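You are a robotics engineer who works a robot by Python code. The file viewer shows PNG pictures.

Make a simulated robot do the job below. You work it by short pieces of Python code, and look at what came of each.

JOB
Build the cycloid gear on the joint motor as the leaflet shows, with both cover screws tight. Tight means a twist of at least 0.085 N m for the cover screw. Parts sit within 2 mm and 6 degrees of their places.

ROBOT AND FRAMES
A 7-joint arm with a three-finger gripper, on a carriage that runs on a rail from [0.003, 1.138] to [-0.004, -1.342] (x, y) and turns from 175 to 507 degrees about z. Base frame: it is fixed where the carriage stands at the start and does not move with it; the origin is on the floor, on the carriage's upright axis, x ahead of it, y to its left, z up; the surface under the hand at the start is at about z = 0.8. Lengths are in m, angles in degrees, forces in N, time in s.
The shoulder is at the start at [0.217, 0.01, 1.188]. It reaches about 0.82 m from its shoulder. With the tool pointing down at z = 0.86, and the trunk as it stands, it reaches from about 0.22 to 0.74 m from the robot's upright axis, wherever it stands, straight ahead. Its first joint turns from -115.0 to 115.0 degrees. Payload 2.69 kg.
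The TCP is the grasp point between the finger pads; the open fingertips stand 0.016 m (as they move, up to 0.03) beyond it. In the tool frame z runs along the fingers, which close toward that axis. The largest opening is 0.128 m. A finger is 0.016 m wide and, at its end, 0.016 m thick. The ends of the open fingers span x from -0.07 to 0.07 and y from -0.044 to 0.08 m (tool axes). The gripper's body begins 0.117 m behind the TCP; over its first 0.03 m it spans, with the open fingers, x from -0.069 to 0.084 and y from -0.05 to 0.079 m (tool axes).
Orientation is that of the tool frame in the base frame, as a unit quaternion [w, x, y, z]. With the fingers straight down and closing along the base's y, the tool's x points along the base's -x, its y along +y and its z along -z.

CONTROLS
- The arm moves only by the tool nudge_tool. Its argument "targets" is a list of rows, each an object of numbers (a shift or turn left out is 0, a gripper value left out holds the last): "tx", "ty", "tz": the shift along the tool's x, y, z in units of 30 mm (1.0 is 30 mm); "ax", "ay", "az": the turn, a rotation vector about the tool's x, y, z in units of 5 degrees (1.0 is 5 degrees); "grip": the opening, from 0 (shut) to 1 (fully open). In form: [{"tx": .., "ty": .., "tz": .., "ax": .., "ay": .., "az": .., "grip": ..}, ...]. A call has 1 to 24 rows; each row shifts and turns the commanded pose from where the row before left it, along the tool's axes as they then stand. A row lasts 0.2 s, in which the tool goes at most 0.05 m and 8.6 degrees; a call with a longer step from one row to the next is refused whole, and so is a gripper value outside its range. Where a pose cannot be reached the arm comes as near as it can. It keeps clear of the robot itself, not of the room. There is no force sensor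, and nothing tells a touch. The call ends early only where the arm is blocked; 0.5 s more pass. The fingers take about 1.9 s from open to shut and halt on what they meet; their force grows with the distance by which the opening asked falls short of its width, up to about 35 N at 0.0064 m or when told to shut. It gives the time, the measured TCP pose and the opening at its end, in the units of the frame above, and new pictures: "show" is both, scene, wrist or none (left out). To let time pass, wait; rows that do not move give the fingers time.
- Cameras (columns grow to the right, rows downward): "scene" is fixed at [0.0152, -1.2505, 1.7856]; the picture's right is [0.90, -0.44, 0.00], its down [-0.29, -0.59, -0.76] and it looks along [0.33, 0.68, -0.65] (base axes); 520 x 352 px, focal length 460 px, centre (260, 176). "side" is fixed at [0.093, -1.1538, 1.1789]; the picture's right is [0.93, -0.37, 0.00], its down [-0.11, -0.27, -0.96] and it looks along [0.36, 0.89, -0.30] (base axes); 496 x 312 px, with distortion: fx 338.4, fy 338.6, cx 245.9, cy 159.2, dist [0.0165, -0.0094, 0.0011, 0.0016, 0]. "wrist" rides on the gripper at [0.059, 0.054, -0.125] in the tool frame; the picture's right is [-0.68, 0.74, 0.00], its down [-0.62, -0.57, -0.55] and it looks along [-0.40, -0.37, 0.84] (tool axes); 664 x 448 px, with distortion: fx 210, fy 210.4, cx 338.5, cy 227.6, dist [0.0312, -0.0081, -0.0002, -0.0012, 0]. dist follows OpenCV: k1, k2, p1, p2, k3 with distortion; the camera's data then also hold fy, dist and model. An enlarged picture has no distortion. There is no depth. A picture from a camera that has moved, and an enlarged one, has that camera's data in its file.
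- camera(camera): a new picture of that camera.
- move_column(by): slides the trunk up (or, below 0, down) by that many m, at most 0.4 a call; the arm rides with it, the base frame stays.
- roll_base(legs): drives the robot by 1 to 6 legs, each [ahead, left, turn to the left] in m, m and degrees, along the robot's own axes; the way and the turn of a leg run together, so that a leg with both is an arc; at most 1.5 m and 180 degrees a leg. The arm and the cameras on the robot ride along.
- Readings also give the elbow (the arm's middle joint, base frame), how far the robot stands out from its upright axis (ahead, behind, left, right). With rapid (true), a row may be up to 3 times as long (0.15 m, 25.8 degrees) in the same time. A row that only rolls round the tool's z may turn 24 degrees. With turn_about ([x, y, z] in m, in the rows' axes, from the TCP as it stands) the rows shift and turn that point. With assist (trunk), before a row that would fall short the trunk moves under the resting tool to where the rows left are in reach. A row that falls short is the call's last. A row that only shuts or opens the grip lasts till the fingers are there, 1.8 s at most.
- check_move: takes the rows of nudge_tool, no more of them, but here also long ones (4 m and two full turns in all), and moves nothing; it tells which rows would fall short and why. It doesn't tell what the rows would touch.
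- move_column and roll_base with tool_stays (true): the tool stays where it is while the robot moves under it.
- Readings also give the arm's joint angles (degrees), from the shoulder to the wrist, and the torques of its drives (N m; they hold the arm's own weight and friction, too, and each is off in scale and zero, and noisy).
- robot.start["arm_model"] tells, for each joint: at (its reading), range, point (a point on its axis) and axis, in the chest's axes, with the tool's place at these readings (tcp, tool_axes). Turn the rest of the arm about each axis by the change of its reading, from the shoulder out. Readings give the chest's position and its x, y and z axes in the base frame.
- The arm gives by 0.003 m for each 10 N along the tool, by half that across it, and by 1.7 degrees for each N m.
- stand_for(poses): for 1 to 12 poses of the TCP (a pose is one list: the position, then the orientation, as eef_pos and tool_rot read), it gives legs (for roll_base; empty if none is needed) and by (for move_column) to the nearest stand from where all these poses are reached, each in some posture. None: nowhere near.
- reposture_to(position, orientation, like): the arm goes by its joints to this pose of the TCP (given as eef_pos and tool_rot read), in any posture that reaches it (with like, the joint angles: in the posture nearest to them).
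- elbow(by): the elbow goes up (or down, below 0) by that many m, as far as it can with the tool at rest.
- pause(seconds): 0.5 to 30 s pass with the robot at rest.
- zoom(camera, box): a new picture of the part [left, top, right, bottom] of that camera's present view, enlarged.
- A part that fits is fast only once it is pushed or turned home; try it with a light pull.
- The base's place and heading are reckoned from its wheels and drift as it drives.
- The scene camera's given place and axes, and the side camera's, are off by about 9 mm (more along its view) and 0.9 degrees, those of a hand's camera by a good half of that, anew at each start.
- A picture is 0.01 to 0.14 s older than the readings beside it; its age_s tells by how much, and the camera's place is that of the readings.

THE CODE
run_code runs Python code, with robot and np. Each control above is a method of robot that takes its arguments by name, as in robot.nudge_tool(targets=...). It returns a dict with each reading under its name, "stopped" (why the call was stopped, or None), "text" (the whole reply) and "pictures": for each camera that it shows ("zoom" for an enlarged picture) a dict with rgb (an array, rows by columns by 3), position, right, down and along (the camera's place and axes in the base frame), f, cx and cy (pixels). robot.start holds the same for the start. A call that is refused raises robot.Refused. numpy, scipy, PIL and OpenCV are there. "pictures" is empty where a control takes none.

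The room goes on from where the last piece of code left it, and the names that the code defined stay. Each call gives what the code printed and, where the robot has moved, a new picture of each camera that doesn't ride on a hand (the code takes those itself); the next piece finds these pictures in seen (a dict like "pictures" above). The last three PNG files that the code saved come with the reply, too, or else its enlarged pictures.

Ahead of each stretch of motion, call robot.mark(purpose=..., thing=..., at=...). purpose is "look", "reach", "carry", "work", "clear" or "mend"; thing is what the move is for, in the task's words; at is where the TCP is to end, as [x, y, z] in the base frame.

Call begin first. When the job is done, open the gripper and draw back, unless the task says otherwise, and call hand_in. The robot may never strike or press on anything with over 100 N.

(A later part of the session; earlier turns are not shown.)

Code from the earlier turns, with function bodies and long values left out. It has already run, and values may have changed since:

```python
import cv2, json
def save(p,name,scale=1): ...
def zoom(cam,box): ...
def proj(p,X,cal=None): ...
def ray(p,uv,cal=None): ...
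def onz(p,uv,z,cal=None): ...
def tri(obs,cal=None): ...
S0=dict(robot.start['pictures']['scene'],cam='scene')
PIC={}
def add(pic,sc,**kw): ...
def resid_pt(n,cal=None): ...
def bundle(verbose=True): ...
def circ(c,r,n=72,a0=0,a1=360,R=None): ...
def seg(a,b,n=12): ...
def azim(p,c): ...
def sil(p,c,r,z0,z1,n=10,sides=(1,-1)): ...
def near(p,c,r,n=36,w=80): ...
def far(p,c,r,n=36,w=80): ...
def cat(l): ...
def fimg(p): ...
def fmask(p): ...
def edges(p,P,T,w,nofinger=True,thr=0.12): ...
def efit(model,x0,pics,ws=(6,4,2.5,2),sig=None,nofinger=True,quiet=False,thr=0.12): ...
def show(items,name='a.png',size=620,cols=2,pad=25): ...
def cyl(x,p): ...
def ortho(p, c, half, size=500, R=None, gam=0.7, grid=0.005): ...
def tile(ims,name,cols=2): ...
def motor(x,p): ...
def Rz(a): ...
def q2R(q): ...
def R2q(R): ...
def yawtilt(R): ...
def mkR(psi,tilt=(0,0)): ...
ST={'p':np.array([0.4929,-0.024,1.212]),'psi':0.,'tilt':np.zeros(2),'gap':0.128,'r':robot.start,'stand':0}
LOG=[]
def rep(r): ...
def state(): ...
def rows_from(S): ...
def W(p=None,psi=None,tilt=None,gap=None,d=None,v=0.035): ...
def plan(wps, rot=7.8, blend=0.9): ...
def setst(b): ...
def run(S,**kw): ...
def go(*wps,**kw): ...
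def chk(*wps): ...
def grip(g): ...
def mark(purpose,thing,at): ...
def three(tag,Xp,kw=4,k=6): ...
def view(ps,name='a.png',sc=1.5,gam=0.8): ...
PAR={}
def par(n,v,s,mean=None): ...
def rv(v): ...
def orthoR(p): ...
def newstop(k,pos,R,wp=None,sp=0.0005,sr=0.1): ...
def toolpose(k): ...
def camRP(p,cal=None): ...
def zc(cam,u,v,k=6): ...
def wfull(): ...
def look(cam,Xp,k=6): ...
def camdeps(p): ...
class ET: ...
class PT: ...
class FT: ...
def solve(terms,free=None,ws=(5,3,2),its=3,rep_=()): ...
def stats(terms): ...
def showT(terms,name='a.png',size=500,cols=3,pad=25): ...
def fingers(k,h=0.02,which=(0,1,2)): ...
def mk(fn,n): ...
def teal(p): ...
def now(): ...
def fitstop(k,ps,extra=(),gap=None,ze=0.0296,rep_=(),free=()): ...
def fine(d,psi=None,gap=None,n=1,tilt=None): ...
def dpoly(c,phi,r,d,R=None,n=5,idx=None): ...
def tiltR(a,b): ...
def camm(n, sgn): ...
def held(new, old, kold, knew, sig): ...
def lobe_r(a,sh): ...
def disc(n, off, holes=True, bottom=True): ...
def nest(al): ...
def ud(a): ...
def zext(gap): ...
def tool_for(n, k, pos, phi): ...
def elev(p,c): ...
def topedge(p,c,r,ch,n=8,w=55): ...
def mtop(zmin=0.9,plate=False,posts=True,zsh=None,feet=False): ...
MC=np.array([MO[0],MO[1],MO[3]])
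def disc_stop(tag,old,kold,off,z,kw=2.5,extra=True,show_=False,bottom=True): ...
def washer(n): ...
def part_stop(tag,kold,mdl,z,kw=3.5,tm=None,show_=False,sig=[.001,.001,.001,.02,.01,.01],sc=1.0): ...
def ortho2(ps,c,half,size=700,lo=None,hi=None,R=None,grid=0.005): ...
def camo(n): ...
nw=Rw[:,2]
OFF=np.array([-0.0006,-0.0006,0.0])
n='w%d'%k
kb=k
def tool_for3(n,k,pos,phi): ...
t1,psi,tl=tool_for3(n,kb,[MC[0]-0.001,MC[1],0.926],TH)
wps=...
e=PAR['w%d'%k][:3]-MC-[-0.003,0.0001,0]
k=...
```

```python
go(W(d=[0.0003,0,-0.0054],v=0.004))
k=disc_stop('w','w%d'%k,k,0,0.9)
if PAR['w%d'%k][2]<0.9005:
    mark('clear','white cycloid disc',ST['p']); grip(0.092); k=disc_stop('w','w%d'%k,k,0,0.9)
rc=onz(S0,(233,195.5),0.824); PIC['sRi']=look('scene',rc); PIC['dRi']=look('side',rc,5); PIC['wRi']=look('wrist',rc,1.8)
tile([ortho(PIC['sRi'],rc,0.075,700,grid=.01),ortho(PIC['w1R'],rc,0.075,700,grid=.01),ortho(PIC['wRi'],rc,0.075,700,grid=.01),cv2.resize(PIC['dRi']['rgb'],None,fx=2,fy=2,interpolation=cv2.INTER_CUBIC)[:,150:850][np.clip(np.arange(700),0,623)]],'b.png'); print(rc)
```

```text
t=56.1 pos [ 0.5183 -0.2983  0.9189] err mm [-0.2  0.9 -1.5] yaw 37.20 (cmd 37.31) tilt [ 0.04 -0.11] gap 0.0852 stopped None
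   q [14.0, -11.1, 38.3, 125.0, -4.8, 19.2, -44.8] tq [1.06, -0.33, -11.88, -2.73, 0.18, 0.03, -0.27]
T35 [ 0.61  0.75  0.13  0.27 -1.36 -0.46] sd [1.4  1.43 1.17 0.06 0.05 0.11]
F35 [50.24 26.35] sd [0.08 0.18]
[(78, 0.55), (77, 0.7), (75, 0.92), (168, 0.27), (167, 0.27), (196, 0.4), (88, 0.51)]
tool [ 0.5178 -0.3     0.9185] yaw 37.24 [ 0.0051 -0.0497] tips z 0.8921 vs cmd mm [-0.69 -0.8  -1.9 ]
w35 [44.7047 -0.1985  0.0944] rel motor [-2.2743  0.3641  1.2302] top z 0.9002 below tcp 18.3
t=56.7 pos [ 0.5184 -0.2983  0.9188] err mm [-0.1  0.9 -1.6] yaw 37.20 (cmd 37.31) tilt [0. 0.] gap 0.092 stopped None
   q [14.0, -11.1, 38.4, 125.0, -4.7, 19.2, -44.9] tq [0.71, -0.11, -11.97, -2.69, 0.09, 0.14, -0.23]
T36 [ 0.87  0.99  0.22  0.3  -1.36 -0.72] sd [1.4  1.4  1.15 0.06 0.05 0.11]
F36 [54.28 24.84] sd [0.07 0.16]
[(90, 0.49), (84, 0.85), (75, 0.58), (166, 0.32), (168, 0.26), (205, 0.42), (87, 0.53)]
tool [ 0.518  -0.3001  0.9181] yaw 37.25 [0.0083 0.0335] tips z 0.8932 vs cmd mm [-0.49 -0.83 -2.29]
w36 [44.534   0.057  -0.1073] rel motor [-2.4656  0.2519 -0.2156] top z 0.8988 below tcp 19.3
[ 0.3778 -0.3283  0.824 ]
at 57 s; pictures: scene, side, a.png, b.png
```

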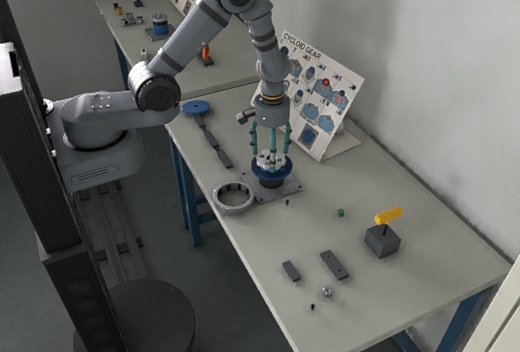

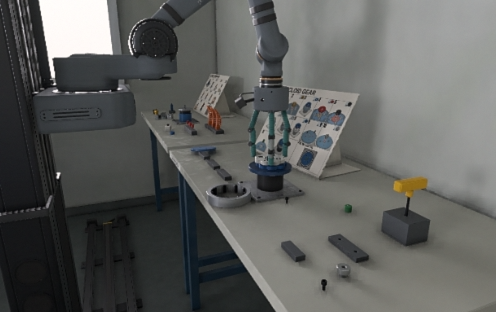

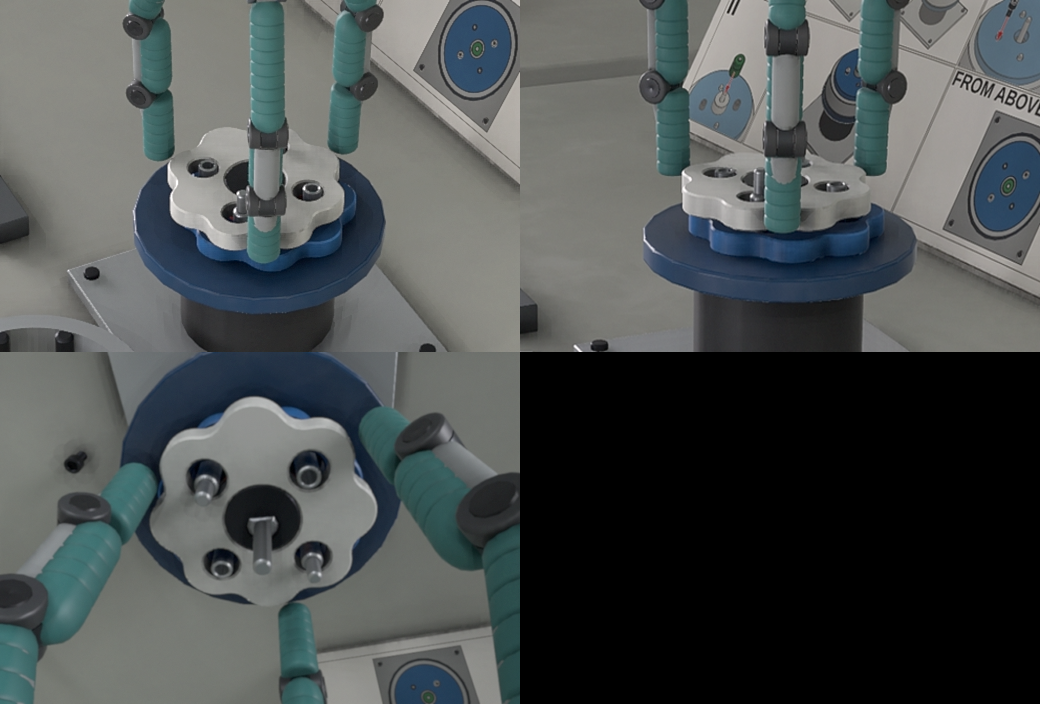

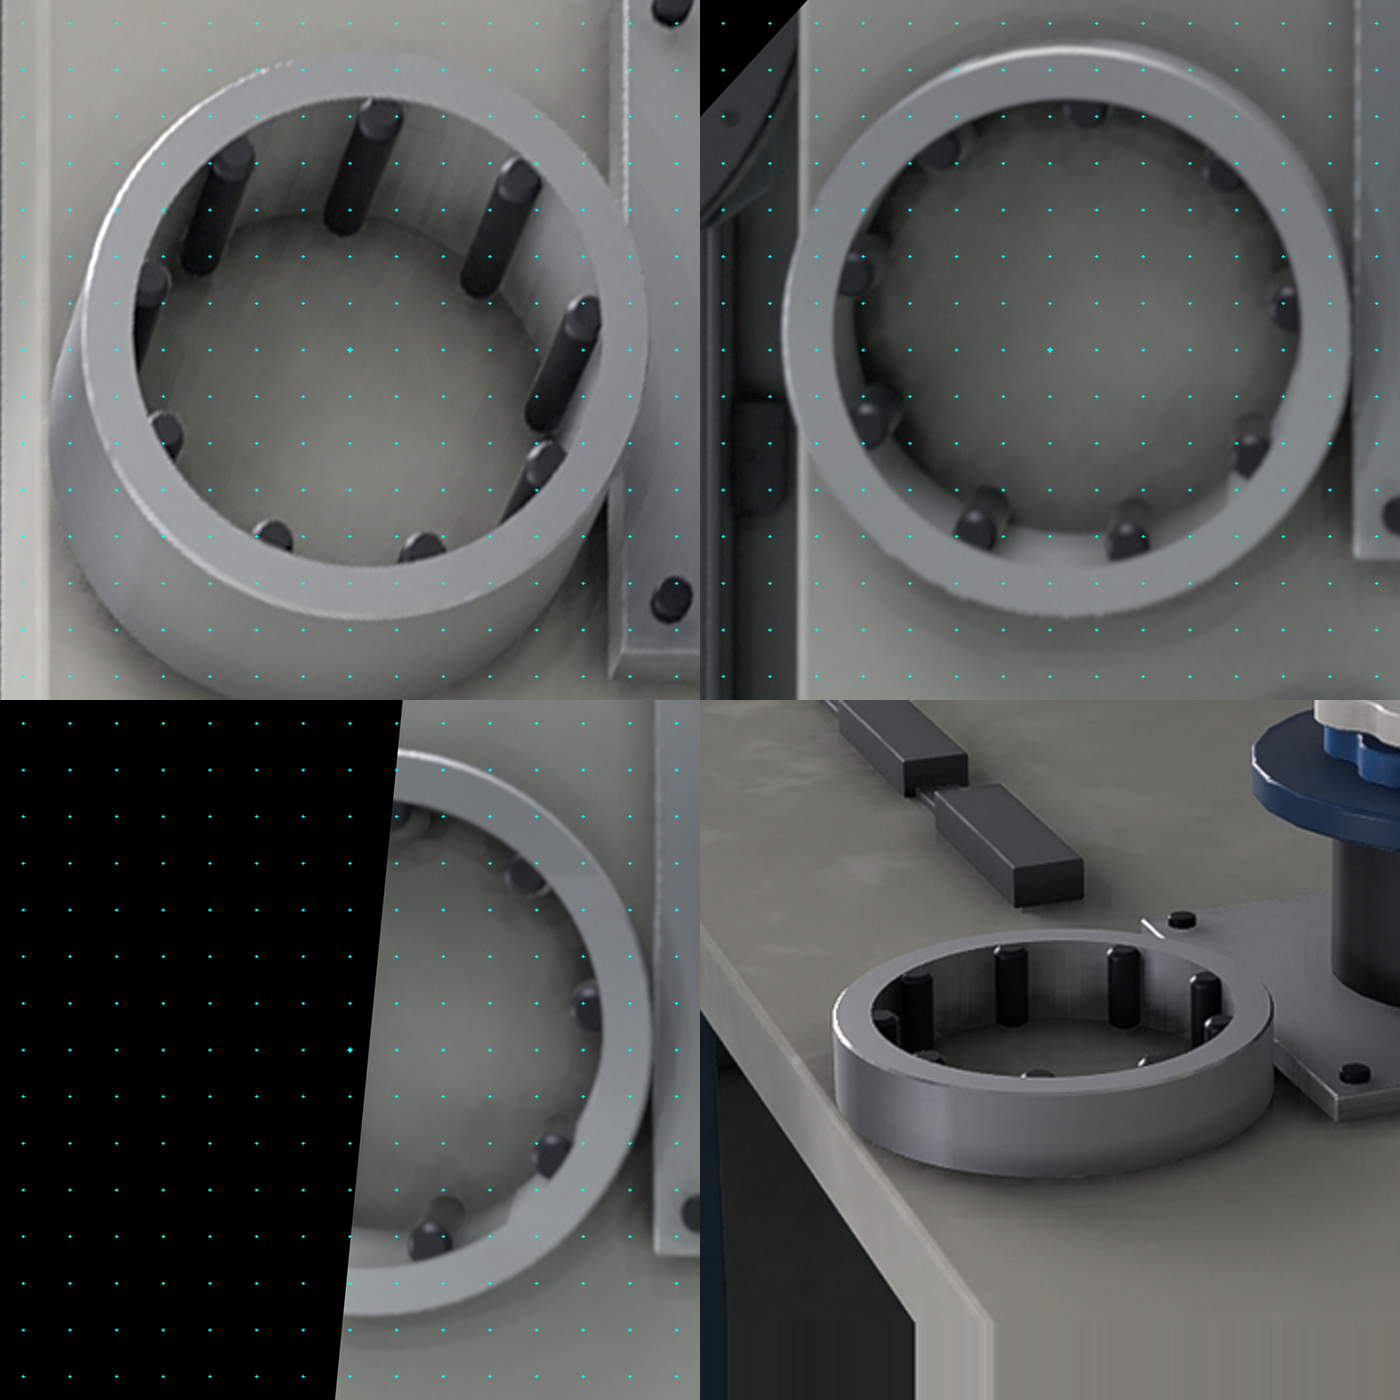

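```python
def ring(n,pins=True,inner=True):
    def fn(p):
        x=PAR[n]; Ro,Ri,H,Rp,rp,dz=PAR['gshape']; R=tiltR(x[4],x[5]); c=x[:3]; u=R[:,2]; az=azim(p,c); P=camRP(p)[1]
        l=[circ(c-u*0.0003,Ro-.0002,50,az+100,az+260,R)]
        if inner: l.append(circ(c,Ri,72,R=R))
        if np.hypot(*(P-c)[:2])>0.2: l+=[circ(c-u*(H-.0003),Ro-.0002,40,az-75,az+75,R)]+sil(p,c,Ro,x[2]-H+.002,x[2]-.002,8)
        if pins:
            for i in range(9):
                a=np.degrees(x[3])+40*i; q=c+R@(Rp*ud(a)); aq=azim(p,q); da=(a-aq+180)%360-180; el=elev(p,q)
                if abs(da)>125 and el<70: l+=sil(p,q,rp,q[2]-(0.018 if el>30 else .015),q[2]-.005,6)
                elif el>60: l.append(circ(q-u*(dz+.001),rp,8,a+110,a+250,R))
        return l
    return fn
par('gshape',[0.0607,0.0503,0.0245,0.048,0.004,0.0005],[.001,.001,.001,.001,.0005,.0005])
par('g0',[0.3815,-0.3243,0.824,np.radians(5.5),0,0],[.002,.002,.002,.05,1e-5,1e-5])
tg=[ET(PIC[n],ring('g0'),['g0','gshape']) for n in ('sRi','dRi','w1R','wRi')]
solve(tg,free=['g0','gshape'],ws=(5,3,2),rep_=['g0','gshape']); stats(tg); print(np.degrees(PAR['g0'][3])); showT(tg,'a.png',size=700,cols=2)
sh=PAR['dshape']; aa=np.radians(np.arange(0,360,0.1))
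def outline(x,off): r=lobe_r(aa-x[3]-off,sh); return np.stack([x[0]+r*np.cos(aa),x[1]+r*np.sin(aa)],1)
OW=outline(PAR['w36'],0); OB=outline(PAR['b15'],np.pi/8)
def clear(dx,dy,a,O,x):
    Q=np.array([MC[:2]+[dx,dy]+PAR['gshape'][3]*ud(a+40*i)[:2] for i in range(9)])
    return np.array([np.linalg.norm(O-q,axis=1).min() for q in Q])-PAR['gshape'][4]
for a in (-20,-6,-4,-2,-1,0,1,2,4,6): print(a,np.round(clear(0,0,a,OW,0)*1000,1),np.round(clear(0,0,a,OB,0)*1000,1))
```

```text
g0 [ 381.42 -324.61  824.05   97.64   -0.      0.  ] sd [0.04 0.05 0.06 1.31 0.01 0.01]
gshape [61.05 50.23 23.88 48.03  4.6   1.24] sd [0.06 0.04 0.13 0.09 0.06 0.34]
[(203, 0.25), (199, 0.15), (176, 0.29), (70, 0.55)]
5.594465886765328
-20 [ 4.8  4.8  1.4 -1.6 -3.6 -4.2 -3.4 -1.3  1.6] [-4.3 -4.5 -2.9  0.2  3.8  6.9  3.3 -0.4 -3.3]
-6 [ 1.1  2.1  2.9  2.6  0.4 -0.7 -0.9 -0.6  0.2] [-1.2 -1.4 -0.8  0.2  1.4  2.5  3.4  3.5  0.4]
-4 [ 0.9  1.5  2.1  2.3  1.1  0.1 -0.2 -0.1  0.4] [-0.4 -0.5 -0.1  0.6  1.4  2.1  2.6  2.7  1.1]
-2 [0.8 1.  1.3 1.5 1.6 0.9 0.7 0.6 0.6] [0.3 0.3 0.7 1.1 1.5 1.7 1.9 1.8 1.3]
-1 [0.7 0.7 0.9 1.1 1.4 1.3 1.1 0.9 0.7] [0.6 0.8 1.1 1.3 1.5 1.6 1.6 1.4 1. ]
0 [0.7 0.5 0.5 0.7 1.  1.7 1.5 1.2 0.9] [0.7 1.2 1.6 1.6 1.6 1.5 1.2 1.  0.6]
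1 [0.7 0.4 0.2 0.2 0.6 1.8 1.9 1.6 1.1] [0.4 1.6 2.  1.9 1.7 1.4 0.9 0.6 0.2]
2 [ 0.8  0.2 -0.1 -0.2  0.2  1.5  2.4  2.   1.4] [ 0.1  1.8  2.4  2.3  1.8  1.3  0.6  0.1 -0.2]
4 [ 0.9 -0.  -0.7 -1.  -0.6  0.8  3.1  2.8  1.9] [-0.7  1.3  3.3  2.9  2.1  1.2  0.1 -0.7 -1.1]
6 [ 1.1 -0.2 -1.2 -1.7 -1.4  0.   2.7  3.6  2.5] [-1.5  0.6  4.1  3.7  2.5  1.2 -0.2 -1.4 -1.9]
at 57 s; pictures: a.png
```

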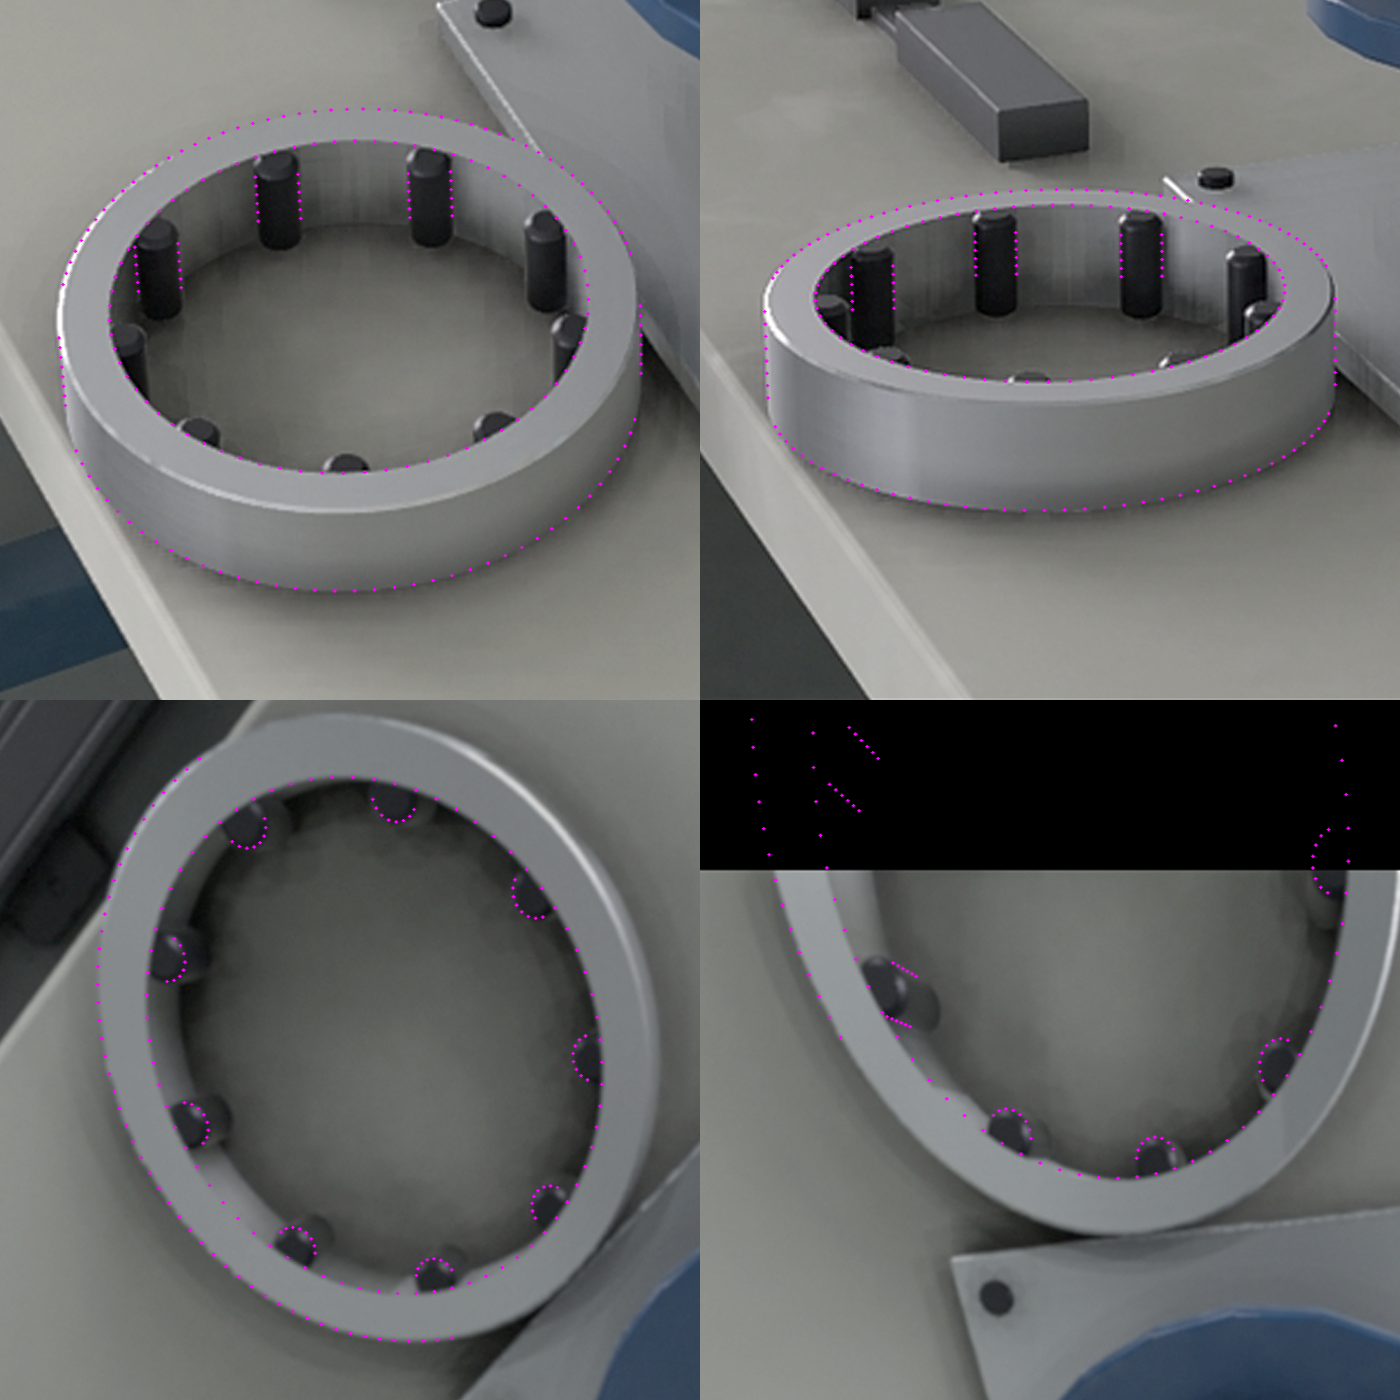

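```python
GR=PAR['g0'].copy(); tgt=np.array([GR[0],GR[1],0.827]); OFF=np.array([-0.0008,-0.0008,-0.001])
mark('reach','pin ring',tgt)
wps=[W(d=[0,0,0.02],v=0.02),W([0.512,-0.302,0.968],psi=28,gap=0.128,v=0.03),W(tgt-OFF+[0.03,0.004,0.14],psi=-5),W(tgt-OFF+[0,0,0.065],psi=-28,v=0.03),W(tgt-OFF+[0,0,0.02],psi=-30,v=0.02)]
chk(*wps); go(*wps)
k=len(LOG); ps=three(str(k),GR[:3],kw=2,k=5)
te=[ET(ps[2],ring('g0'),['g0'])]
ts=fitstop(k,ps,te,ze=0.0158); print('to go',(tgt-toolpose(k)[0])*1000); showT(ts,cols=2,size=550)
```

```text
13 rows; every row is in reach
t=60.0 pos [ 0.3795 -0.3263  0.8476] err mm [-2.7 -2.5 -0.4] yaw -30.02 (cmd -30.00) tilt [0.14 0.08] gap 0.1282 stopped None
   q [71.0, -85.6, 50.0, 129.9, 25.9, 0.3, 18.8] tq [1.41, -0.06, -12.14, -0.91, 0.07, 0.06, -0.19]
T37 [ 0.53 -0.61  0.85 -0.89  0.32 -0.45] sd [1.35 1.27 0.96 0.06 0.07 0.11]
F37 [72.33 16.09] sd [0.08 0.17]
[(88, 0.51), (90, 0.6), (87, 0.54), (199, 0.27)]
tool [ 0.3781 -0.325   0.8468] yaw -29.91 [0.1619 0.1299] tips z 0.8307 vs cmd mm [-4.14 -1.23 -1.23]
to go [  3.3391   0.4257 -19.769 ]
at 60 s; pictures: scene, side, a.png
```

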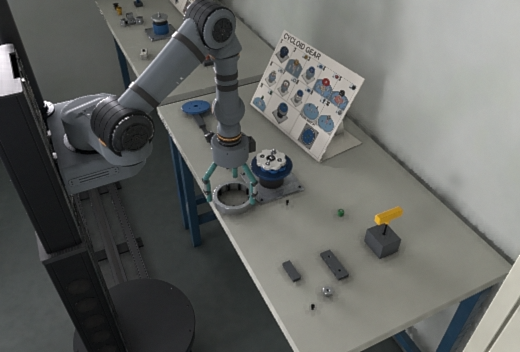

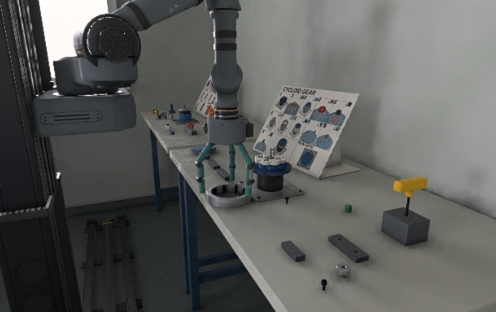

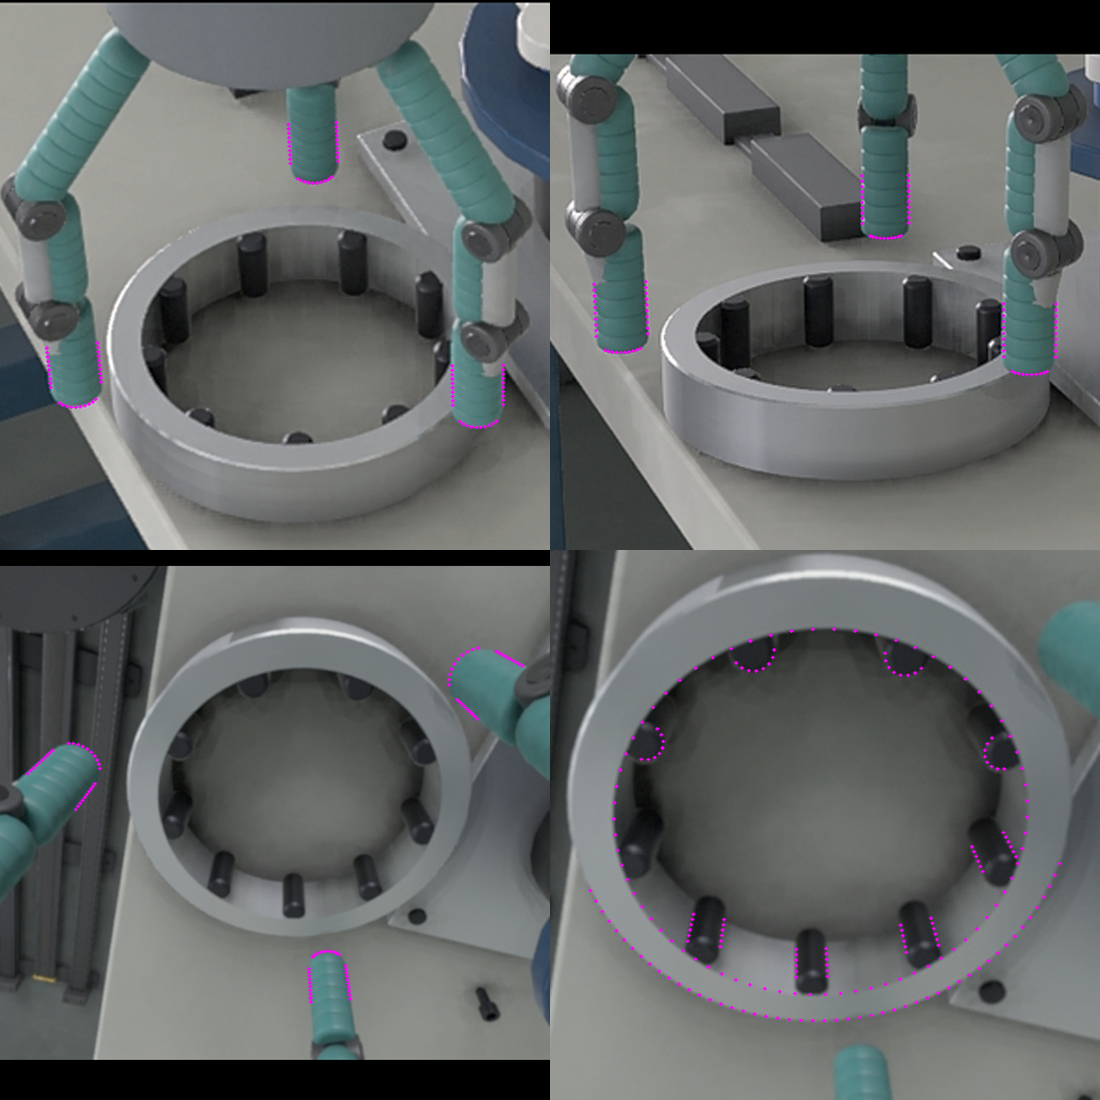

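```python
def gstop():
    k=len(LOG); ps=three(str(k),GR[:3],kw=2,k=5); ts=fitstop(k,ps,[ET(ps[2],ring('g0'),['g0'])],ze=0.0158); e=tgt-toolpose(k)[0]; print('to go',e*1000); return k,ps,e
go(W(d=[0.003,0.0004,-0.004],v=0.005))
k,ps,e=gstop()
if np.hypot(*e[:2])<0.002:
    go(W(d=[e[0],e[1],-0.003],v=0.005),W(d=[0,0,e[2]+0.003],v=0.008))
    k,ps,e=gstop()
view(ps,'a.png',1.0)
```

```text
t=60.7 pos [ 0.383  -0.3241  0.8414] err mm [-2.2 -0.7 -2.6] yaw -30.02 (cmd -30.00) tilt [0.14 0.08] gap 0.1282 stopped None
   q [70.5, -84.9, 50.9, 129.1, 25.7, 0.4, 18.7] tq [0.45, -0.01, -12.23, -1.09, 0.11, 0.04, -0.21]
T38 [ 0.07  0.38  1.75 -0.08 -1.02  1.33] sd [1.32 1.28 0.95 0.05 0.06 0.11]
F38 [72.3  15.45] sd [0.07 0.16]
[(89, 0.55), (90, 0.41), (87, 0.46), (209, 0.28)]
tool [ 0.3824 -0.325   0.8433] yaw -29.93 [0.1255 0.2096] tips z 0.8278 vs cmd mm [-2.77 -1.56 -0.75]
to go [ -1.0272   0.3635 -16.253 ]
t=61.8 pos [ 0.383  -0.3255  0.8272] err mm [-1.2 -2.5 -0.5] yaw -30.02 (cmd -30.00) tilt [0.06 0.22] gap 0.1282 stopped None
   q [73.7, -88.5, 54.5, 125.5, 26.0, 0.2, 18.8] tq [1.0, -0.54, -12.93, -1.35, 0.07, 0.21, -0.27]
T39 [ 0.57  0.17  1.06 -0.14  0.81 -0.21] sd [1.41 1.32 0.95 0.05 0.06 0.1 ]
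F39 [72.32 15.66] sd [0.07 0.19]
[(79, 0.55), (75, 0.39), (76, 0.4), (195, 0.27)]
tool [ 0.3822 -0.3236  0.8272] yaw -29.96 [0.0421 0.2374] tips z 0.8116 vs cmd mm [-1.96 -0.55 -0.53]
to go [-0.8084 -1.0131 -0.2192]
at 62 s; pictures: scene, side, a.png
```

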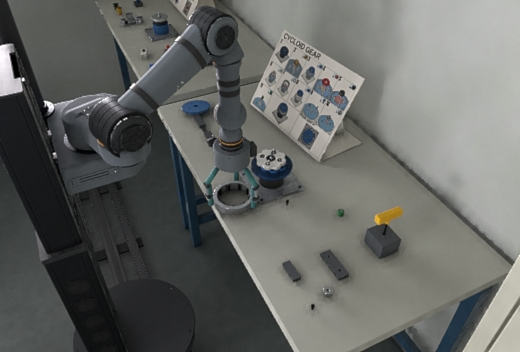

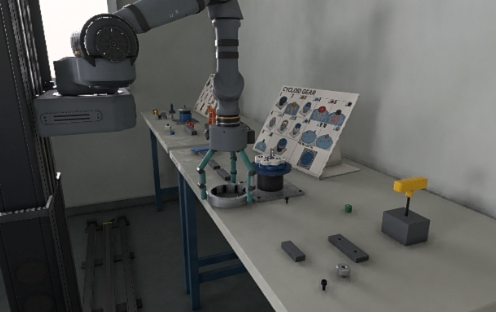

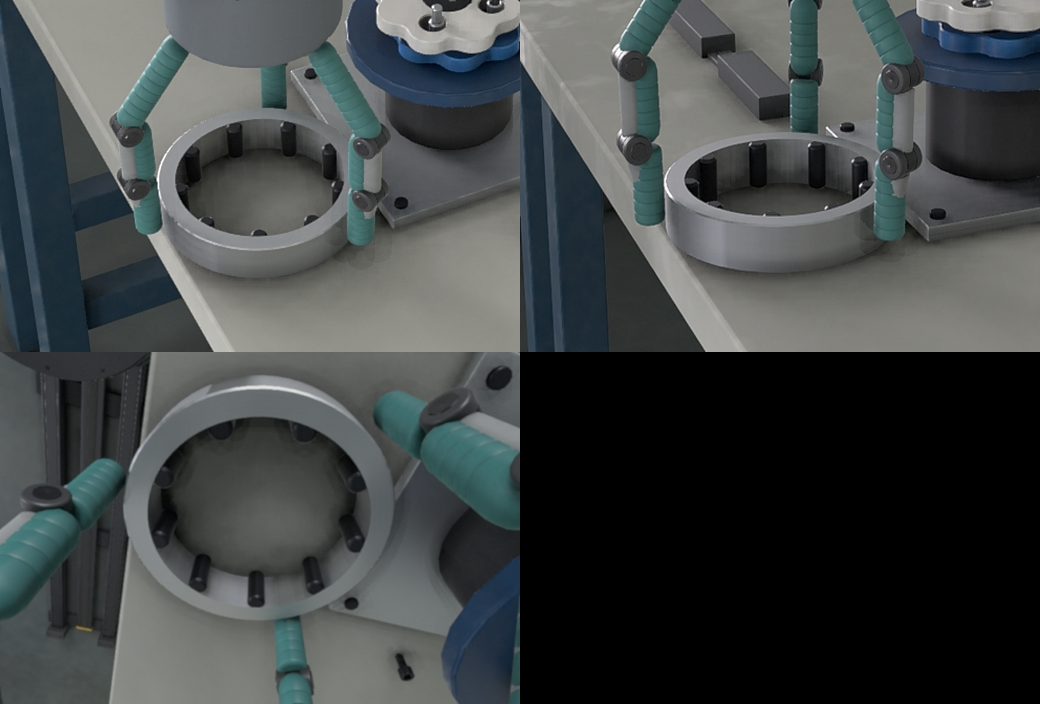

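```python
grip(0.115)
k=len(LOG); ps=three(str(k),GR[:3],kw=2,k=5); n='g%d'%k; kb=k
par(n,GR,[.002,.002,.0005,.03,.005,.005])
te=[ET(p,ring(n),[n]) for p in ps]
ts=fitstop(k,ps,te,ze=zext(0.122),free=[n],rep_=[n]); print(np.degrees(PAR[n][3:]), toolpose(k)[1].T@(PAR[n][:3]-toolpose(k)[0])*1000)
t1,psi,tl=tool_for3(n,kb,[MC[0],MC[1],0.905+0.024],-0.6); print(t1,psi,tl)
OFF=np.array([-0.001,-0.001,-0.001])
wps=[W(d=[-0.002,0,0.04],v=0.022),W(d=[0,0,0.085]),W([0.43,-0.317,0.985],psi=-33),W(t1-OFF+[0,0,0.048],psi=psi,v=0.03),W(t1-OFF,v=0.016)]
chk(*wps); view(ps,'a.png',1.0)
```

```text
t=62.7 pos [ 0.3832 -0.3232  0.8281] err mm [-1.  -0.2  0.4] yaw -30.13 (cmd -30.00) tilt [-0.05  0.25] gap 0.1202 stopped None
   q [73.5, -88.3, 54.4, 125.6, 26.1, 0.2, 18.9] tq [1.0, -0.32, -12.0, -1.46, -0.08, 0.4, -0.36]
Traceback (most recent call last):
  File "code58", line 6, in <module>
    ts=fitstop(k,ps,te,ze=zext(0.122),free=[n],rep_=[n]); print(np.degrees(PAR[n][3:]), toolpose(k)[1].T@(PAR[n][:3]-toolpose(k)[0])*1000)
  File "code21", line 9, in fitstop
    solve(ts,free=['T%d'%k,'F%d'%k]+list(free),ws=(8,5,3,2),its=2,rep_=['T%d'%k,'F%d'%k]+list(rep_)); stats(ts)
    ~~~~~^^^^^^^^^^^^^^^^^^^^^^^^^^^^^^^^^^^^^^^^^^^^^^^^^^^^^^^^^^^^^^^^^^^^^^^^^^^^^^^^^^^^^^^^^^^
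  File "code18", line 71, in solve
    r=t.res()
  File "code18", line 52, in res
    e,n,ok=s.m; return ((proj(s.p,cat(s.curves())[0])-e)*n).sum(1)[ok]/s.sd/s.p.get('wk',1)
                         ~~~~~~~~~~~~~~~~~~~~~~~~~~~~^~
ValueError: operands could not be broadcast together with shapes (202,2) (214,2)
at 63 s; pictures: scene, side, 350_zoom.png, 352_zoom.png, 354_zoom.png
```

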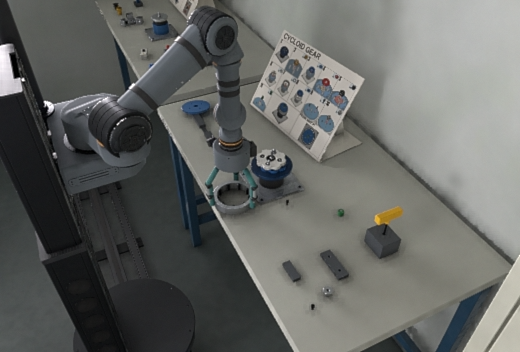

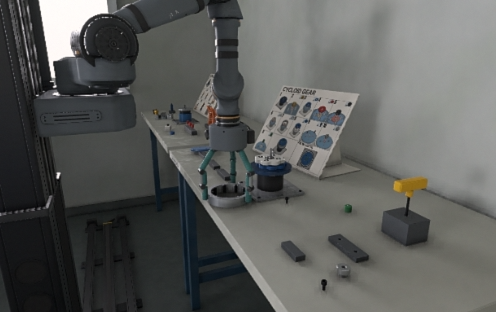

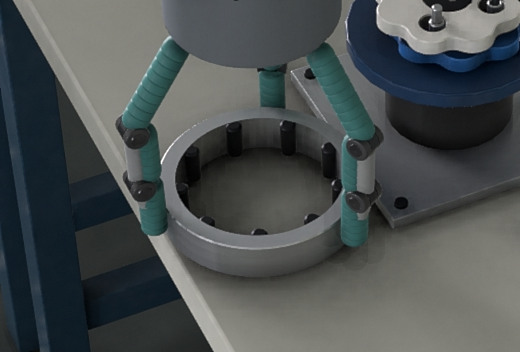

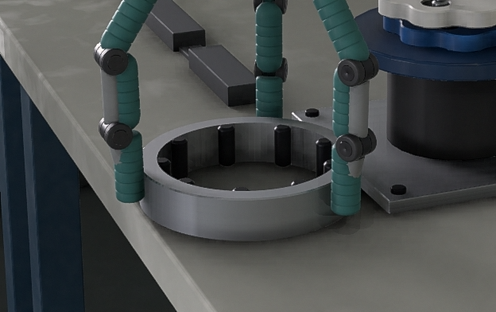

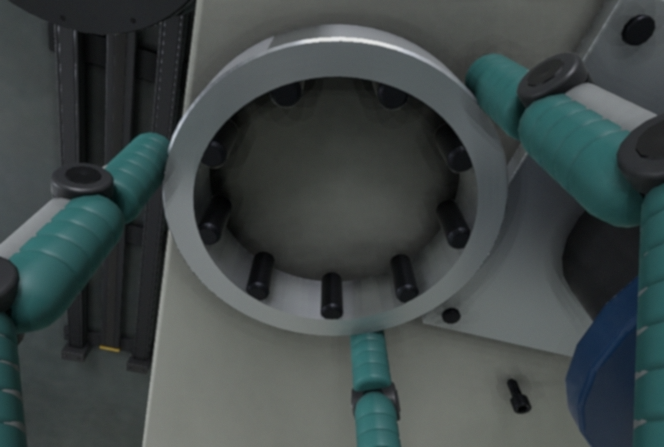

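```python
def ring(n,pins=True,inner=True,depth=0.018):
    cache={}
    def fn(p):
        x=PAR[n]; Ro,Ri,H,Rp,rp,dz=PAR['gshape']; R=tiltR(x[4],x[5]); c=x[:3]; u=R[:,2]; az=azim(p,c); P=camRP(p)[1]
        l=[circ(c-u*0.0003,Ro-.0002,50,az+100,az+260,R)]
        if inner: l.append(circ(c,Ri,72,R=R))
        if p['cam']!='wrist': l+=[circ(c-u*(H-.0003),Ro-.0002,40,az-75,az+75,R)]+sil(p,c,Ro,x[2]-H+.002,x[2]-.002,8)
        if pins:
            for i in range(9):
                a=np.degrees(x[3])+40*i; q=c+R@(Rp*ud(a))
                da,el=cache.setdefault((id(p),i),((a-azim(p,q)+180)%360-180,elev(p,q)))
                if abs(da)>125 and el<70: l+=sil(p,q,rp,q[2]-min(depth,0.018 if el>30 else .015),q[2]-.004,6)
                elif el>60: l.append(circ(q-u*(dz+.001),rp,8,a+110,a+250,R))
        return l
    return fn
par(n,GR,[.002,.002,.0005,.03,.005,.005]); PAR['T%d'%k][:]=0
te=[ET(p,ring(n),[n]) for p in ps]
ts=fitstop(k,ps,te,ze=zext(0.122),free=[n],rep_=[n]); print(np.degrees(PAR[n][3:]), toolpose(k)[1].T@(PAR[n][:3]-toolpose(k)[0])*1000)
t1,psi,tl=tool_for3(n,kb,[MC[0],MC[1],0.905+0.024],-0.6); print(t1,psi,tl)
OFF=np.array([-0.001,-0.001,-0.001])
wps=[W(d=[-0.002,0,0.04],v=0.022),W(d=[0,0,0.085]),W([0.43,-0.317,0.985],psi=-33),W(t1-OFF+[0,0,0.048],psi=psi,v=0.03),W(t1-OFF+[0,0,0.002],v=0.016)]
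chk(*wps); showT(te,size=450)
```

```text
T40 [ 0.55  0.46  0.35 -0.75 -0.49 -0.  ] sd [1.45 1.39 1.23 0.08 0.17 0.15]
F40 [68.34 18.52] sd [0.08 0.2 ]
g40 [ 381.74 -323.52  823.81  101.77    0.28    0.95] sd [0.08 0.16 0.11 1.47 1.11 1.4 ]
[(76, 0.57), (71, 0.44), (64, 0.52), (175, 0.21), (172, 0.17), (196, 0.24)]
tool [ 0.3818 -0.3234  0.8275] yaw -30.07 [-0.0024  0.3237] tips z 0.8090 vs cmd mm [-2.37 -0.34 -0.21]
[5.8313 0.0159 0.0545] [-0.0154 -0.1515  3.7264]
[ 0.5188 -0.3031  0.9327] -36.43130271726585 [0.012  0.2696]
13 rows; every row is in reach
at 63 s; pictures: scene, side, a.png
```

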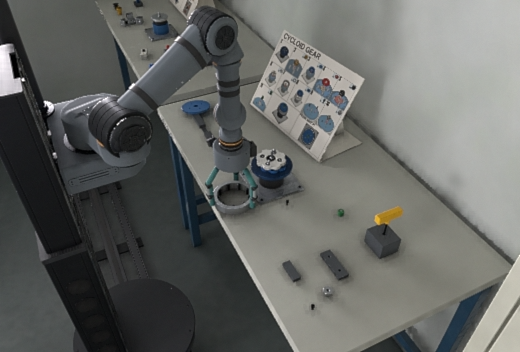

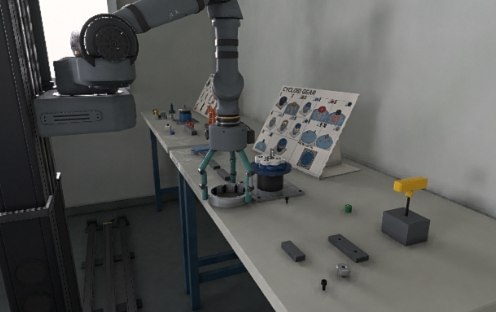

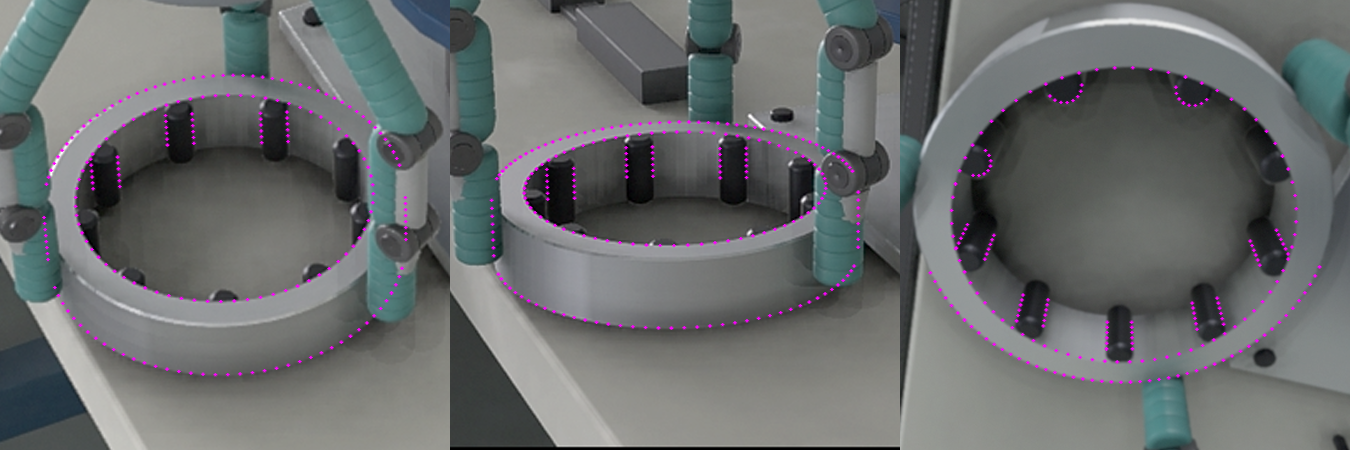

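```python
mark('carry','pin ring',[MC[0],MC[1],0.903])
go(*wps)
def ring_stop(kold,depth=0.018):
    k=len(LOG); ps=three(str(k),[MC[0],MC[1],ST['p'][2]-0.015],kw=2,k=5); n='g%d'%k
    held(n,'g%d'%kold,kold,k,[.001,.001,.001,.02,.01,.01])
    te=[ET(p,ring(n,depth=depth),[n]) for p in ps]; tm=[ET(ps[2],mtop(0.9),['motor'],1.0)]
    ts=fitstop(k,ps,te+tm,ze=0.0185,free=[n]); print(n,np.degrees(PAR[n][3:]),'rel motor',(PAR[n][:3]-MC)*1000,'bottom z %.4f'%(PAR[n][2]-.024),'below tcp %.1f'%((toolpose(k)[0][2]-PAR[n][2])*1000))
    showT(te+tm,'a.png',cols=2,size=550); return k
k=ring_stop(kb)
```

```text
t=65.8 pos [ 0.5185 -0.3045  0.9347] err mm [-1.3 -2.4 -1. ] yaw -36.36 (cmd -36.43) tilt [0.29 0.15] gap 0.1202 stopped None
   q [43.5, -51.6, 39.0, 113.0, -7.6, 32.6, 35.7] tq [0.99, 0.32, -13.9, -4.51, 0.15, 0.11, -0.27]
T41 [ 0.36  0.25 -1.18 -1.07  0.42  0.09] sd [1.45 1.38 1.22 0.06 0.08 0.12]
F41 [68.18 18.38] sd [0.08 0.21]
[(76, 0.56), (69, 0.58), (63, 0.59), (143, 0.27), (173, 0.17), (178, 0.37), (85, 0.53)]
tool [ 0.5179 -0.304   0.9344] yaw -36.39 [0.314  0.1353] tips z 0.9160 vs cmd mm [-1.87 -1.86 -1.35]
g41 [-0.3851  0.3166 -0.0445] rel motor [-0.8189 -0.784  31.734 ] bottom z 0.9067 below tcp 3.7
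at 66 s; pictures: scene, side, a.png
```

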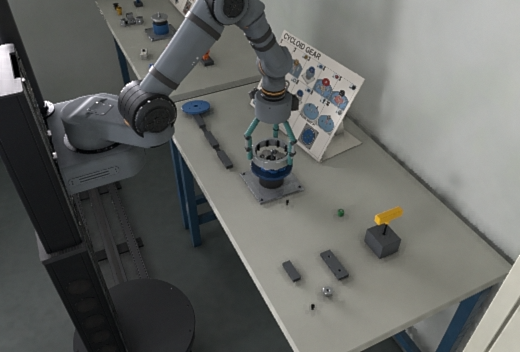

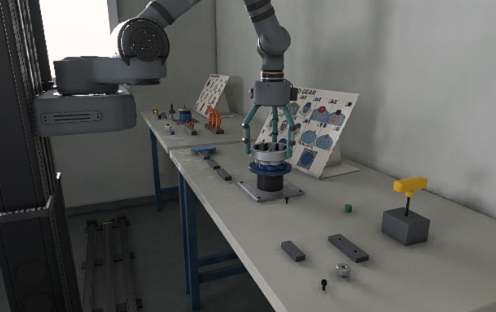

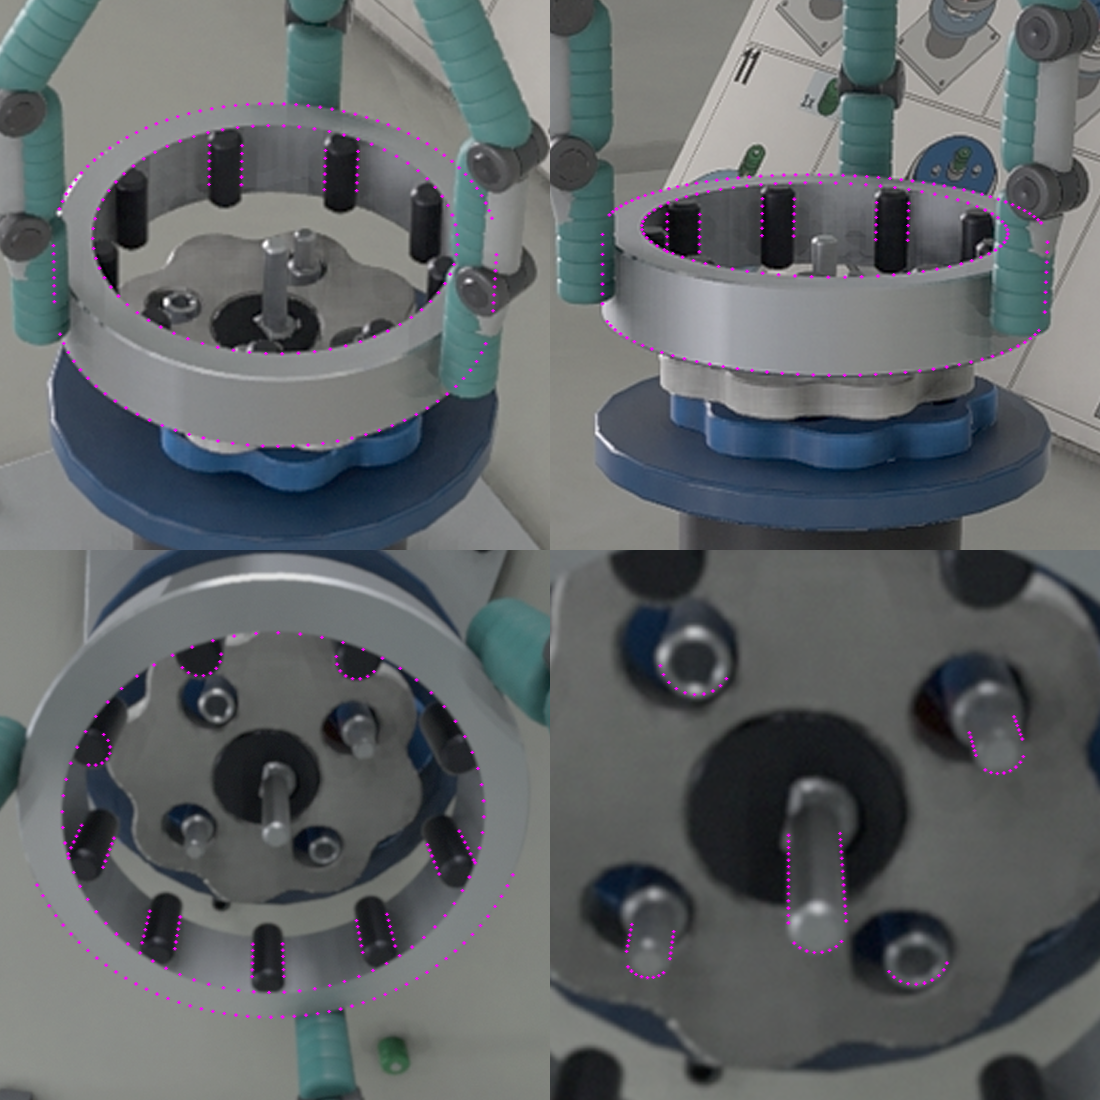

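```python
go(W(d=[0.001,0.0007,-0.0058],v=0.004))
k=ring_stop(k)
e=PAR['g%d'%k][:3]-MC-[0.0003,0,0]
if np.hypot(*e[:2])<0.0011:
    go(W(d=[-e[0],-e[1],-0.001],v=0.003),W(d=[0,0,0.888-(PAR['g%d'%k][2]-.024)+0.001],v=0.004))
    k=ring_stop(k,0.012)
```

```text
t=66.6 pos [ 0.5195 -0.302   0.9289] err mm [-1.3 -0.6 -1. ] yaw -36.36 (cmd -36.43) tilt [0.29 0.15] gap 0.1202 stopped None
   q [43.2, -51.5, 40.1, 112.6, -7.4, 31.8, 36.1] tq [1.08, 0.03, -14.29, -4.41, 0.19, 0.04, -0.27]
T42 [-0.1  -0.18 -0.47  0.51  0.55  0.56] sd [1.42 1.39 1.19 0.05 0.08 0.12]
F42 [68.12 18.48] sd [0.08 0.21]
[(75, 0.51), (69, 0.43), (62, 0.61), (148, 0.24), (169, 0.21), (186, 0.37), (86, 0.58)]
tool [ 0.5197 -0.3019  0.9288] yaw -36.42 [0.2926 0.2154] tips z 0.9103 vs cmd mm [-1.06 -0.49 -1.12]
g42 [-0.4765  0.3217  0.0131] rel motor [ 0.9628  1.3052 26.1923] bottom z 0.9012 below tcp 3.6
at 67 s; pictures: scene, side, a.png
```

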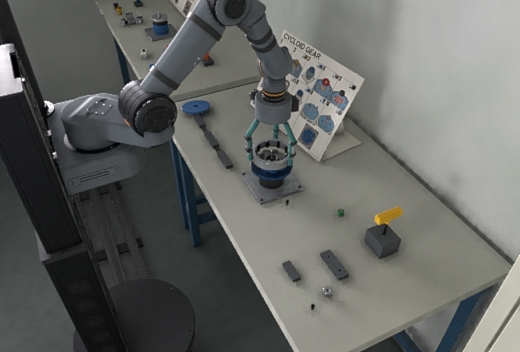

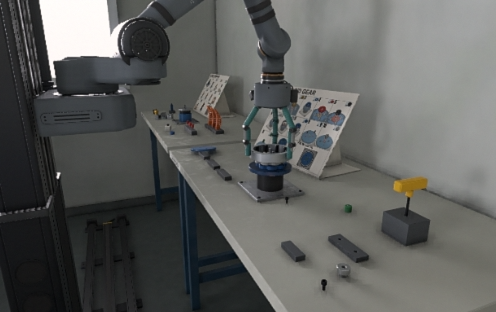

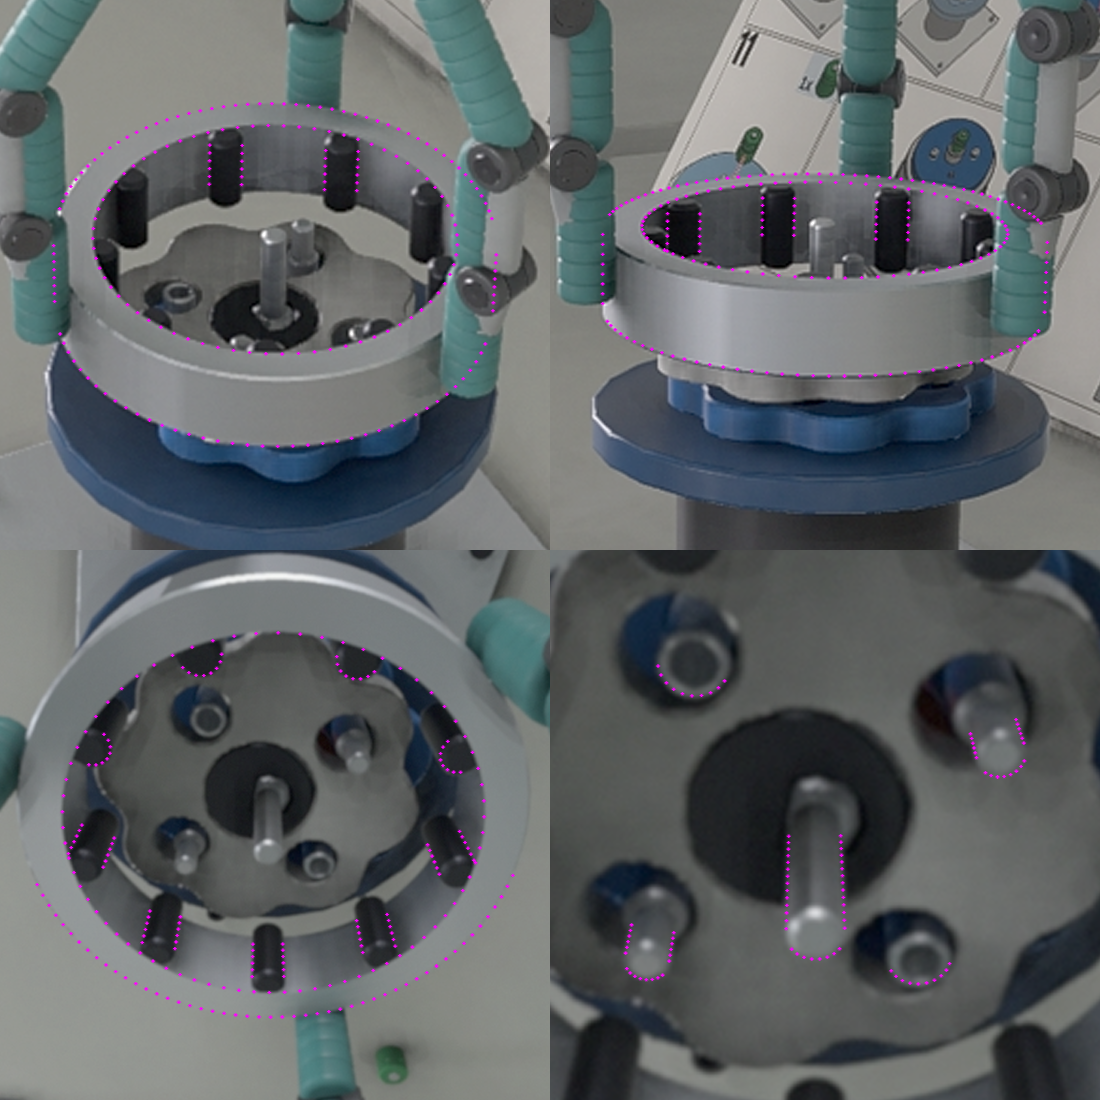

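```python
go(W(d=[-0.0006,-0.0012,-0.0008],v=0.002),W(d=[0,0,-0.005],v=0.004),W(d=[0,0,-0.007],v=0.005))
k=ring_stop(k,0.012)
```

```text
t=67.9 pos [ 0.5198 -0.3031  0.9161] err mm [-0.4 -0.5 -1. ] yaw -36.36 (cmd -36.43) tilt [0.4  0.11] gap 0.1202 stopped None
   q [43.5, -51.6, 42.2, 112.7, -6.6, 29.2, 36.5] tq [1.12, -0.5, -14.93, -3.57, 0.14, 0.03, -0.2]
T43 [ 0.65 -0.11 -1.01  0.02 -0.92 -0.29] sd [1.43 1.4  1.2  0.05 0.08 0.12]
F43 [68.14 18.36] sd [0.07 0.2 ]
[(76, 0.44), (70, 0.4), (63, 0.56), (148, 0.36), (175, 0.19), (182, 0.32), (80, 0.61)]
tool [ 0.5189 -0.3033  0.9152] yaw -36.40 [0.38   0.1999] tips z 0.8969 vs cmd mm [-1.27 -0.72 -1.9 ]
g43 [-0.4367  0.4232 -0.0152] rel motor [ 0.1437 -0.2196 12.4975] bottom z 0.8875 below tcp 3.8
at 68 s; pictures: scene, side, a.png
```

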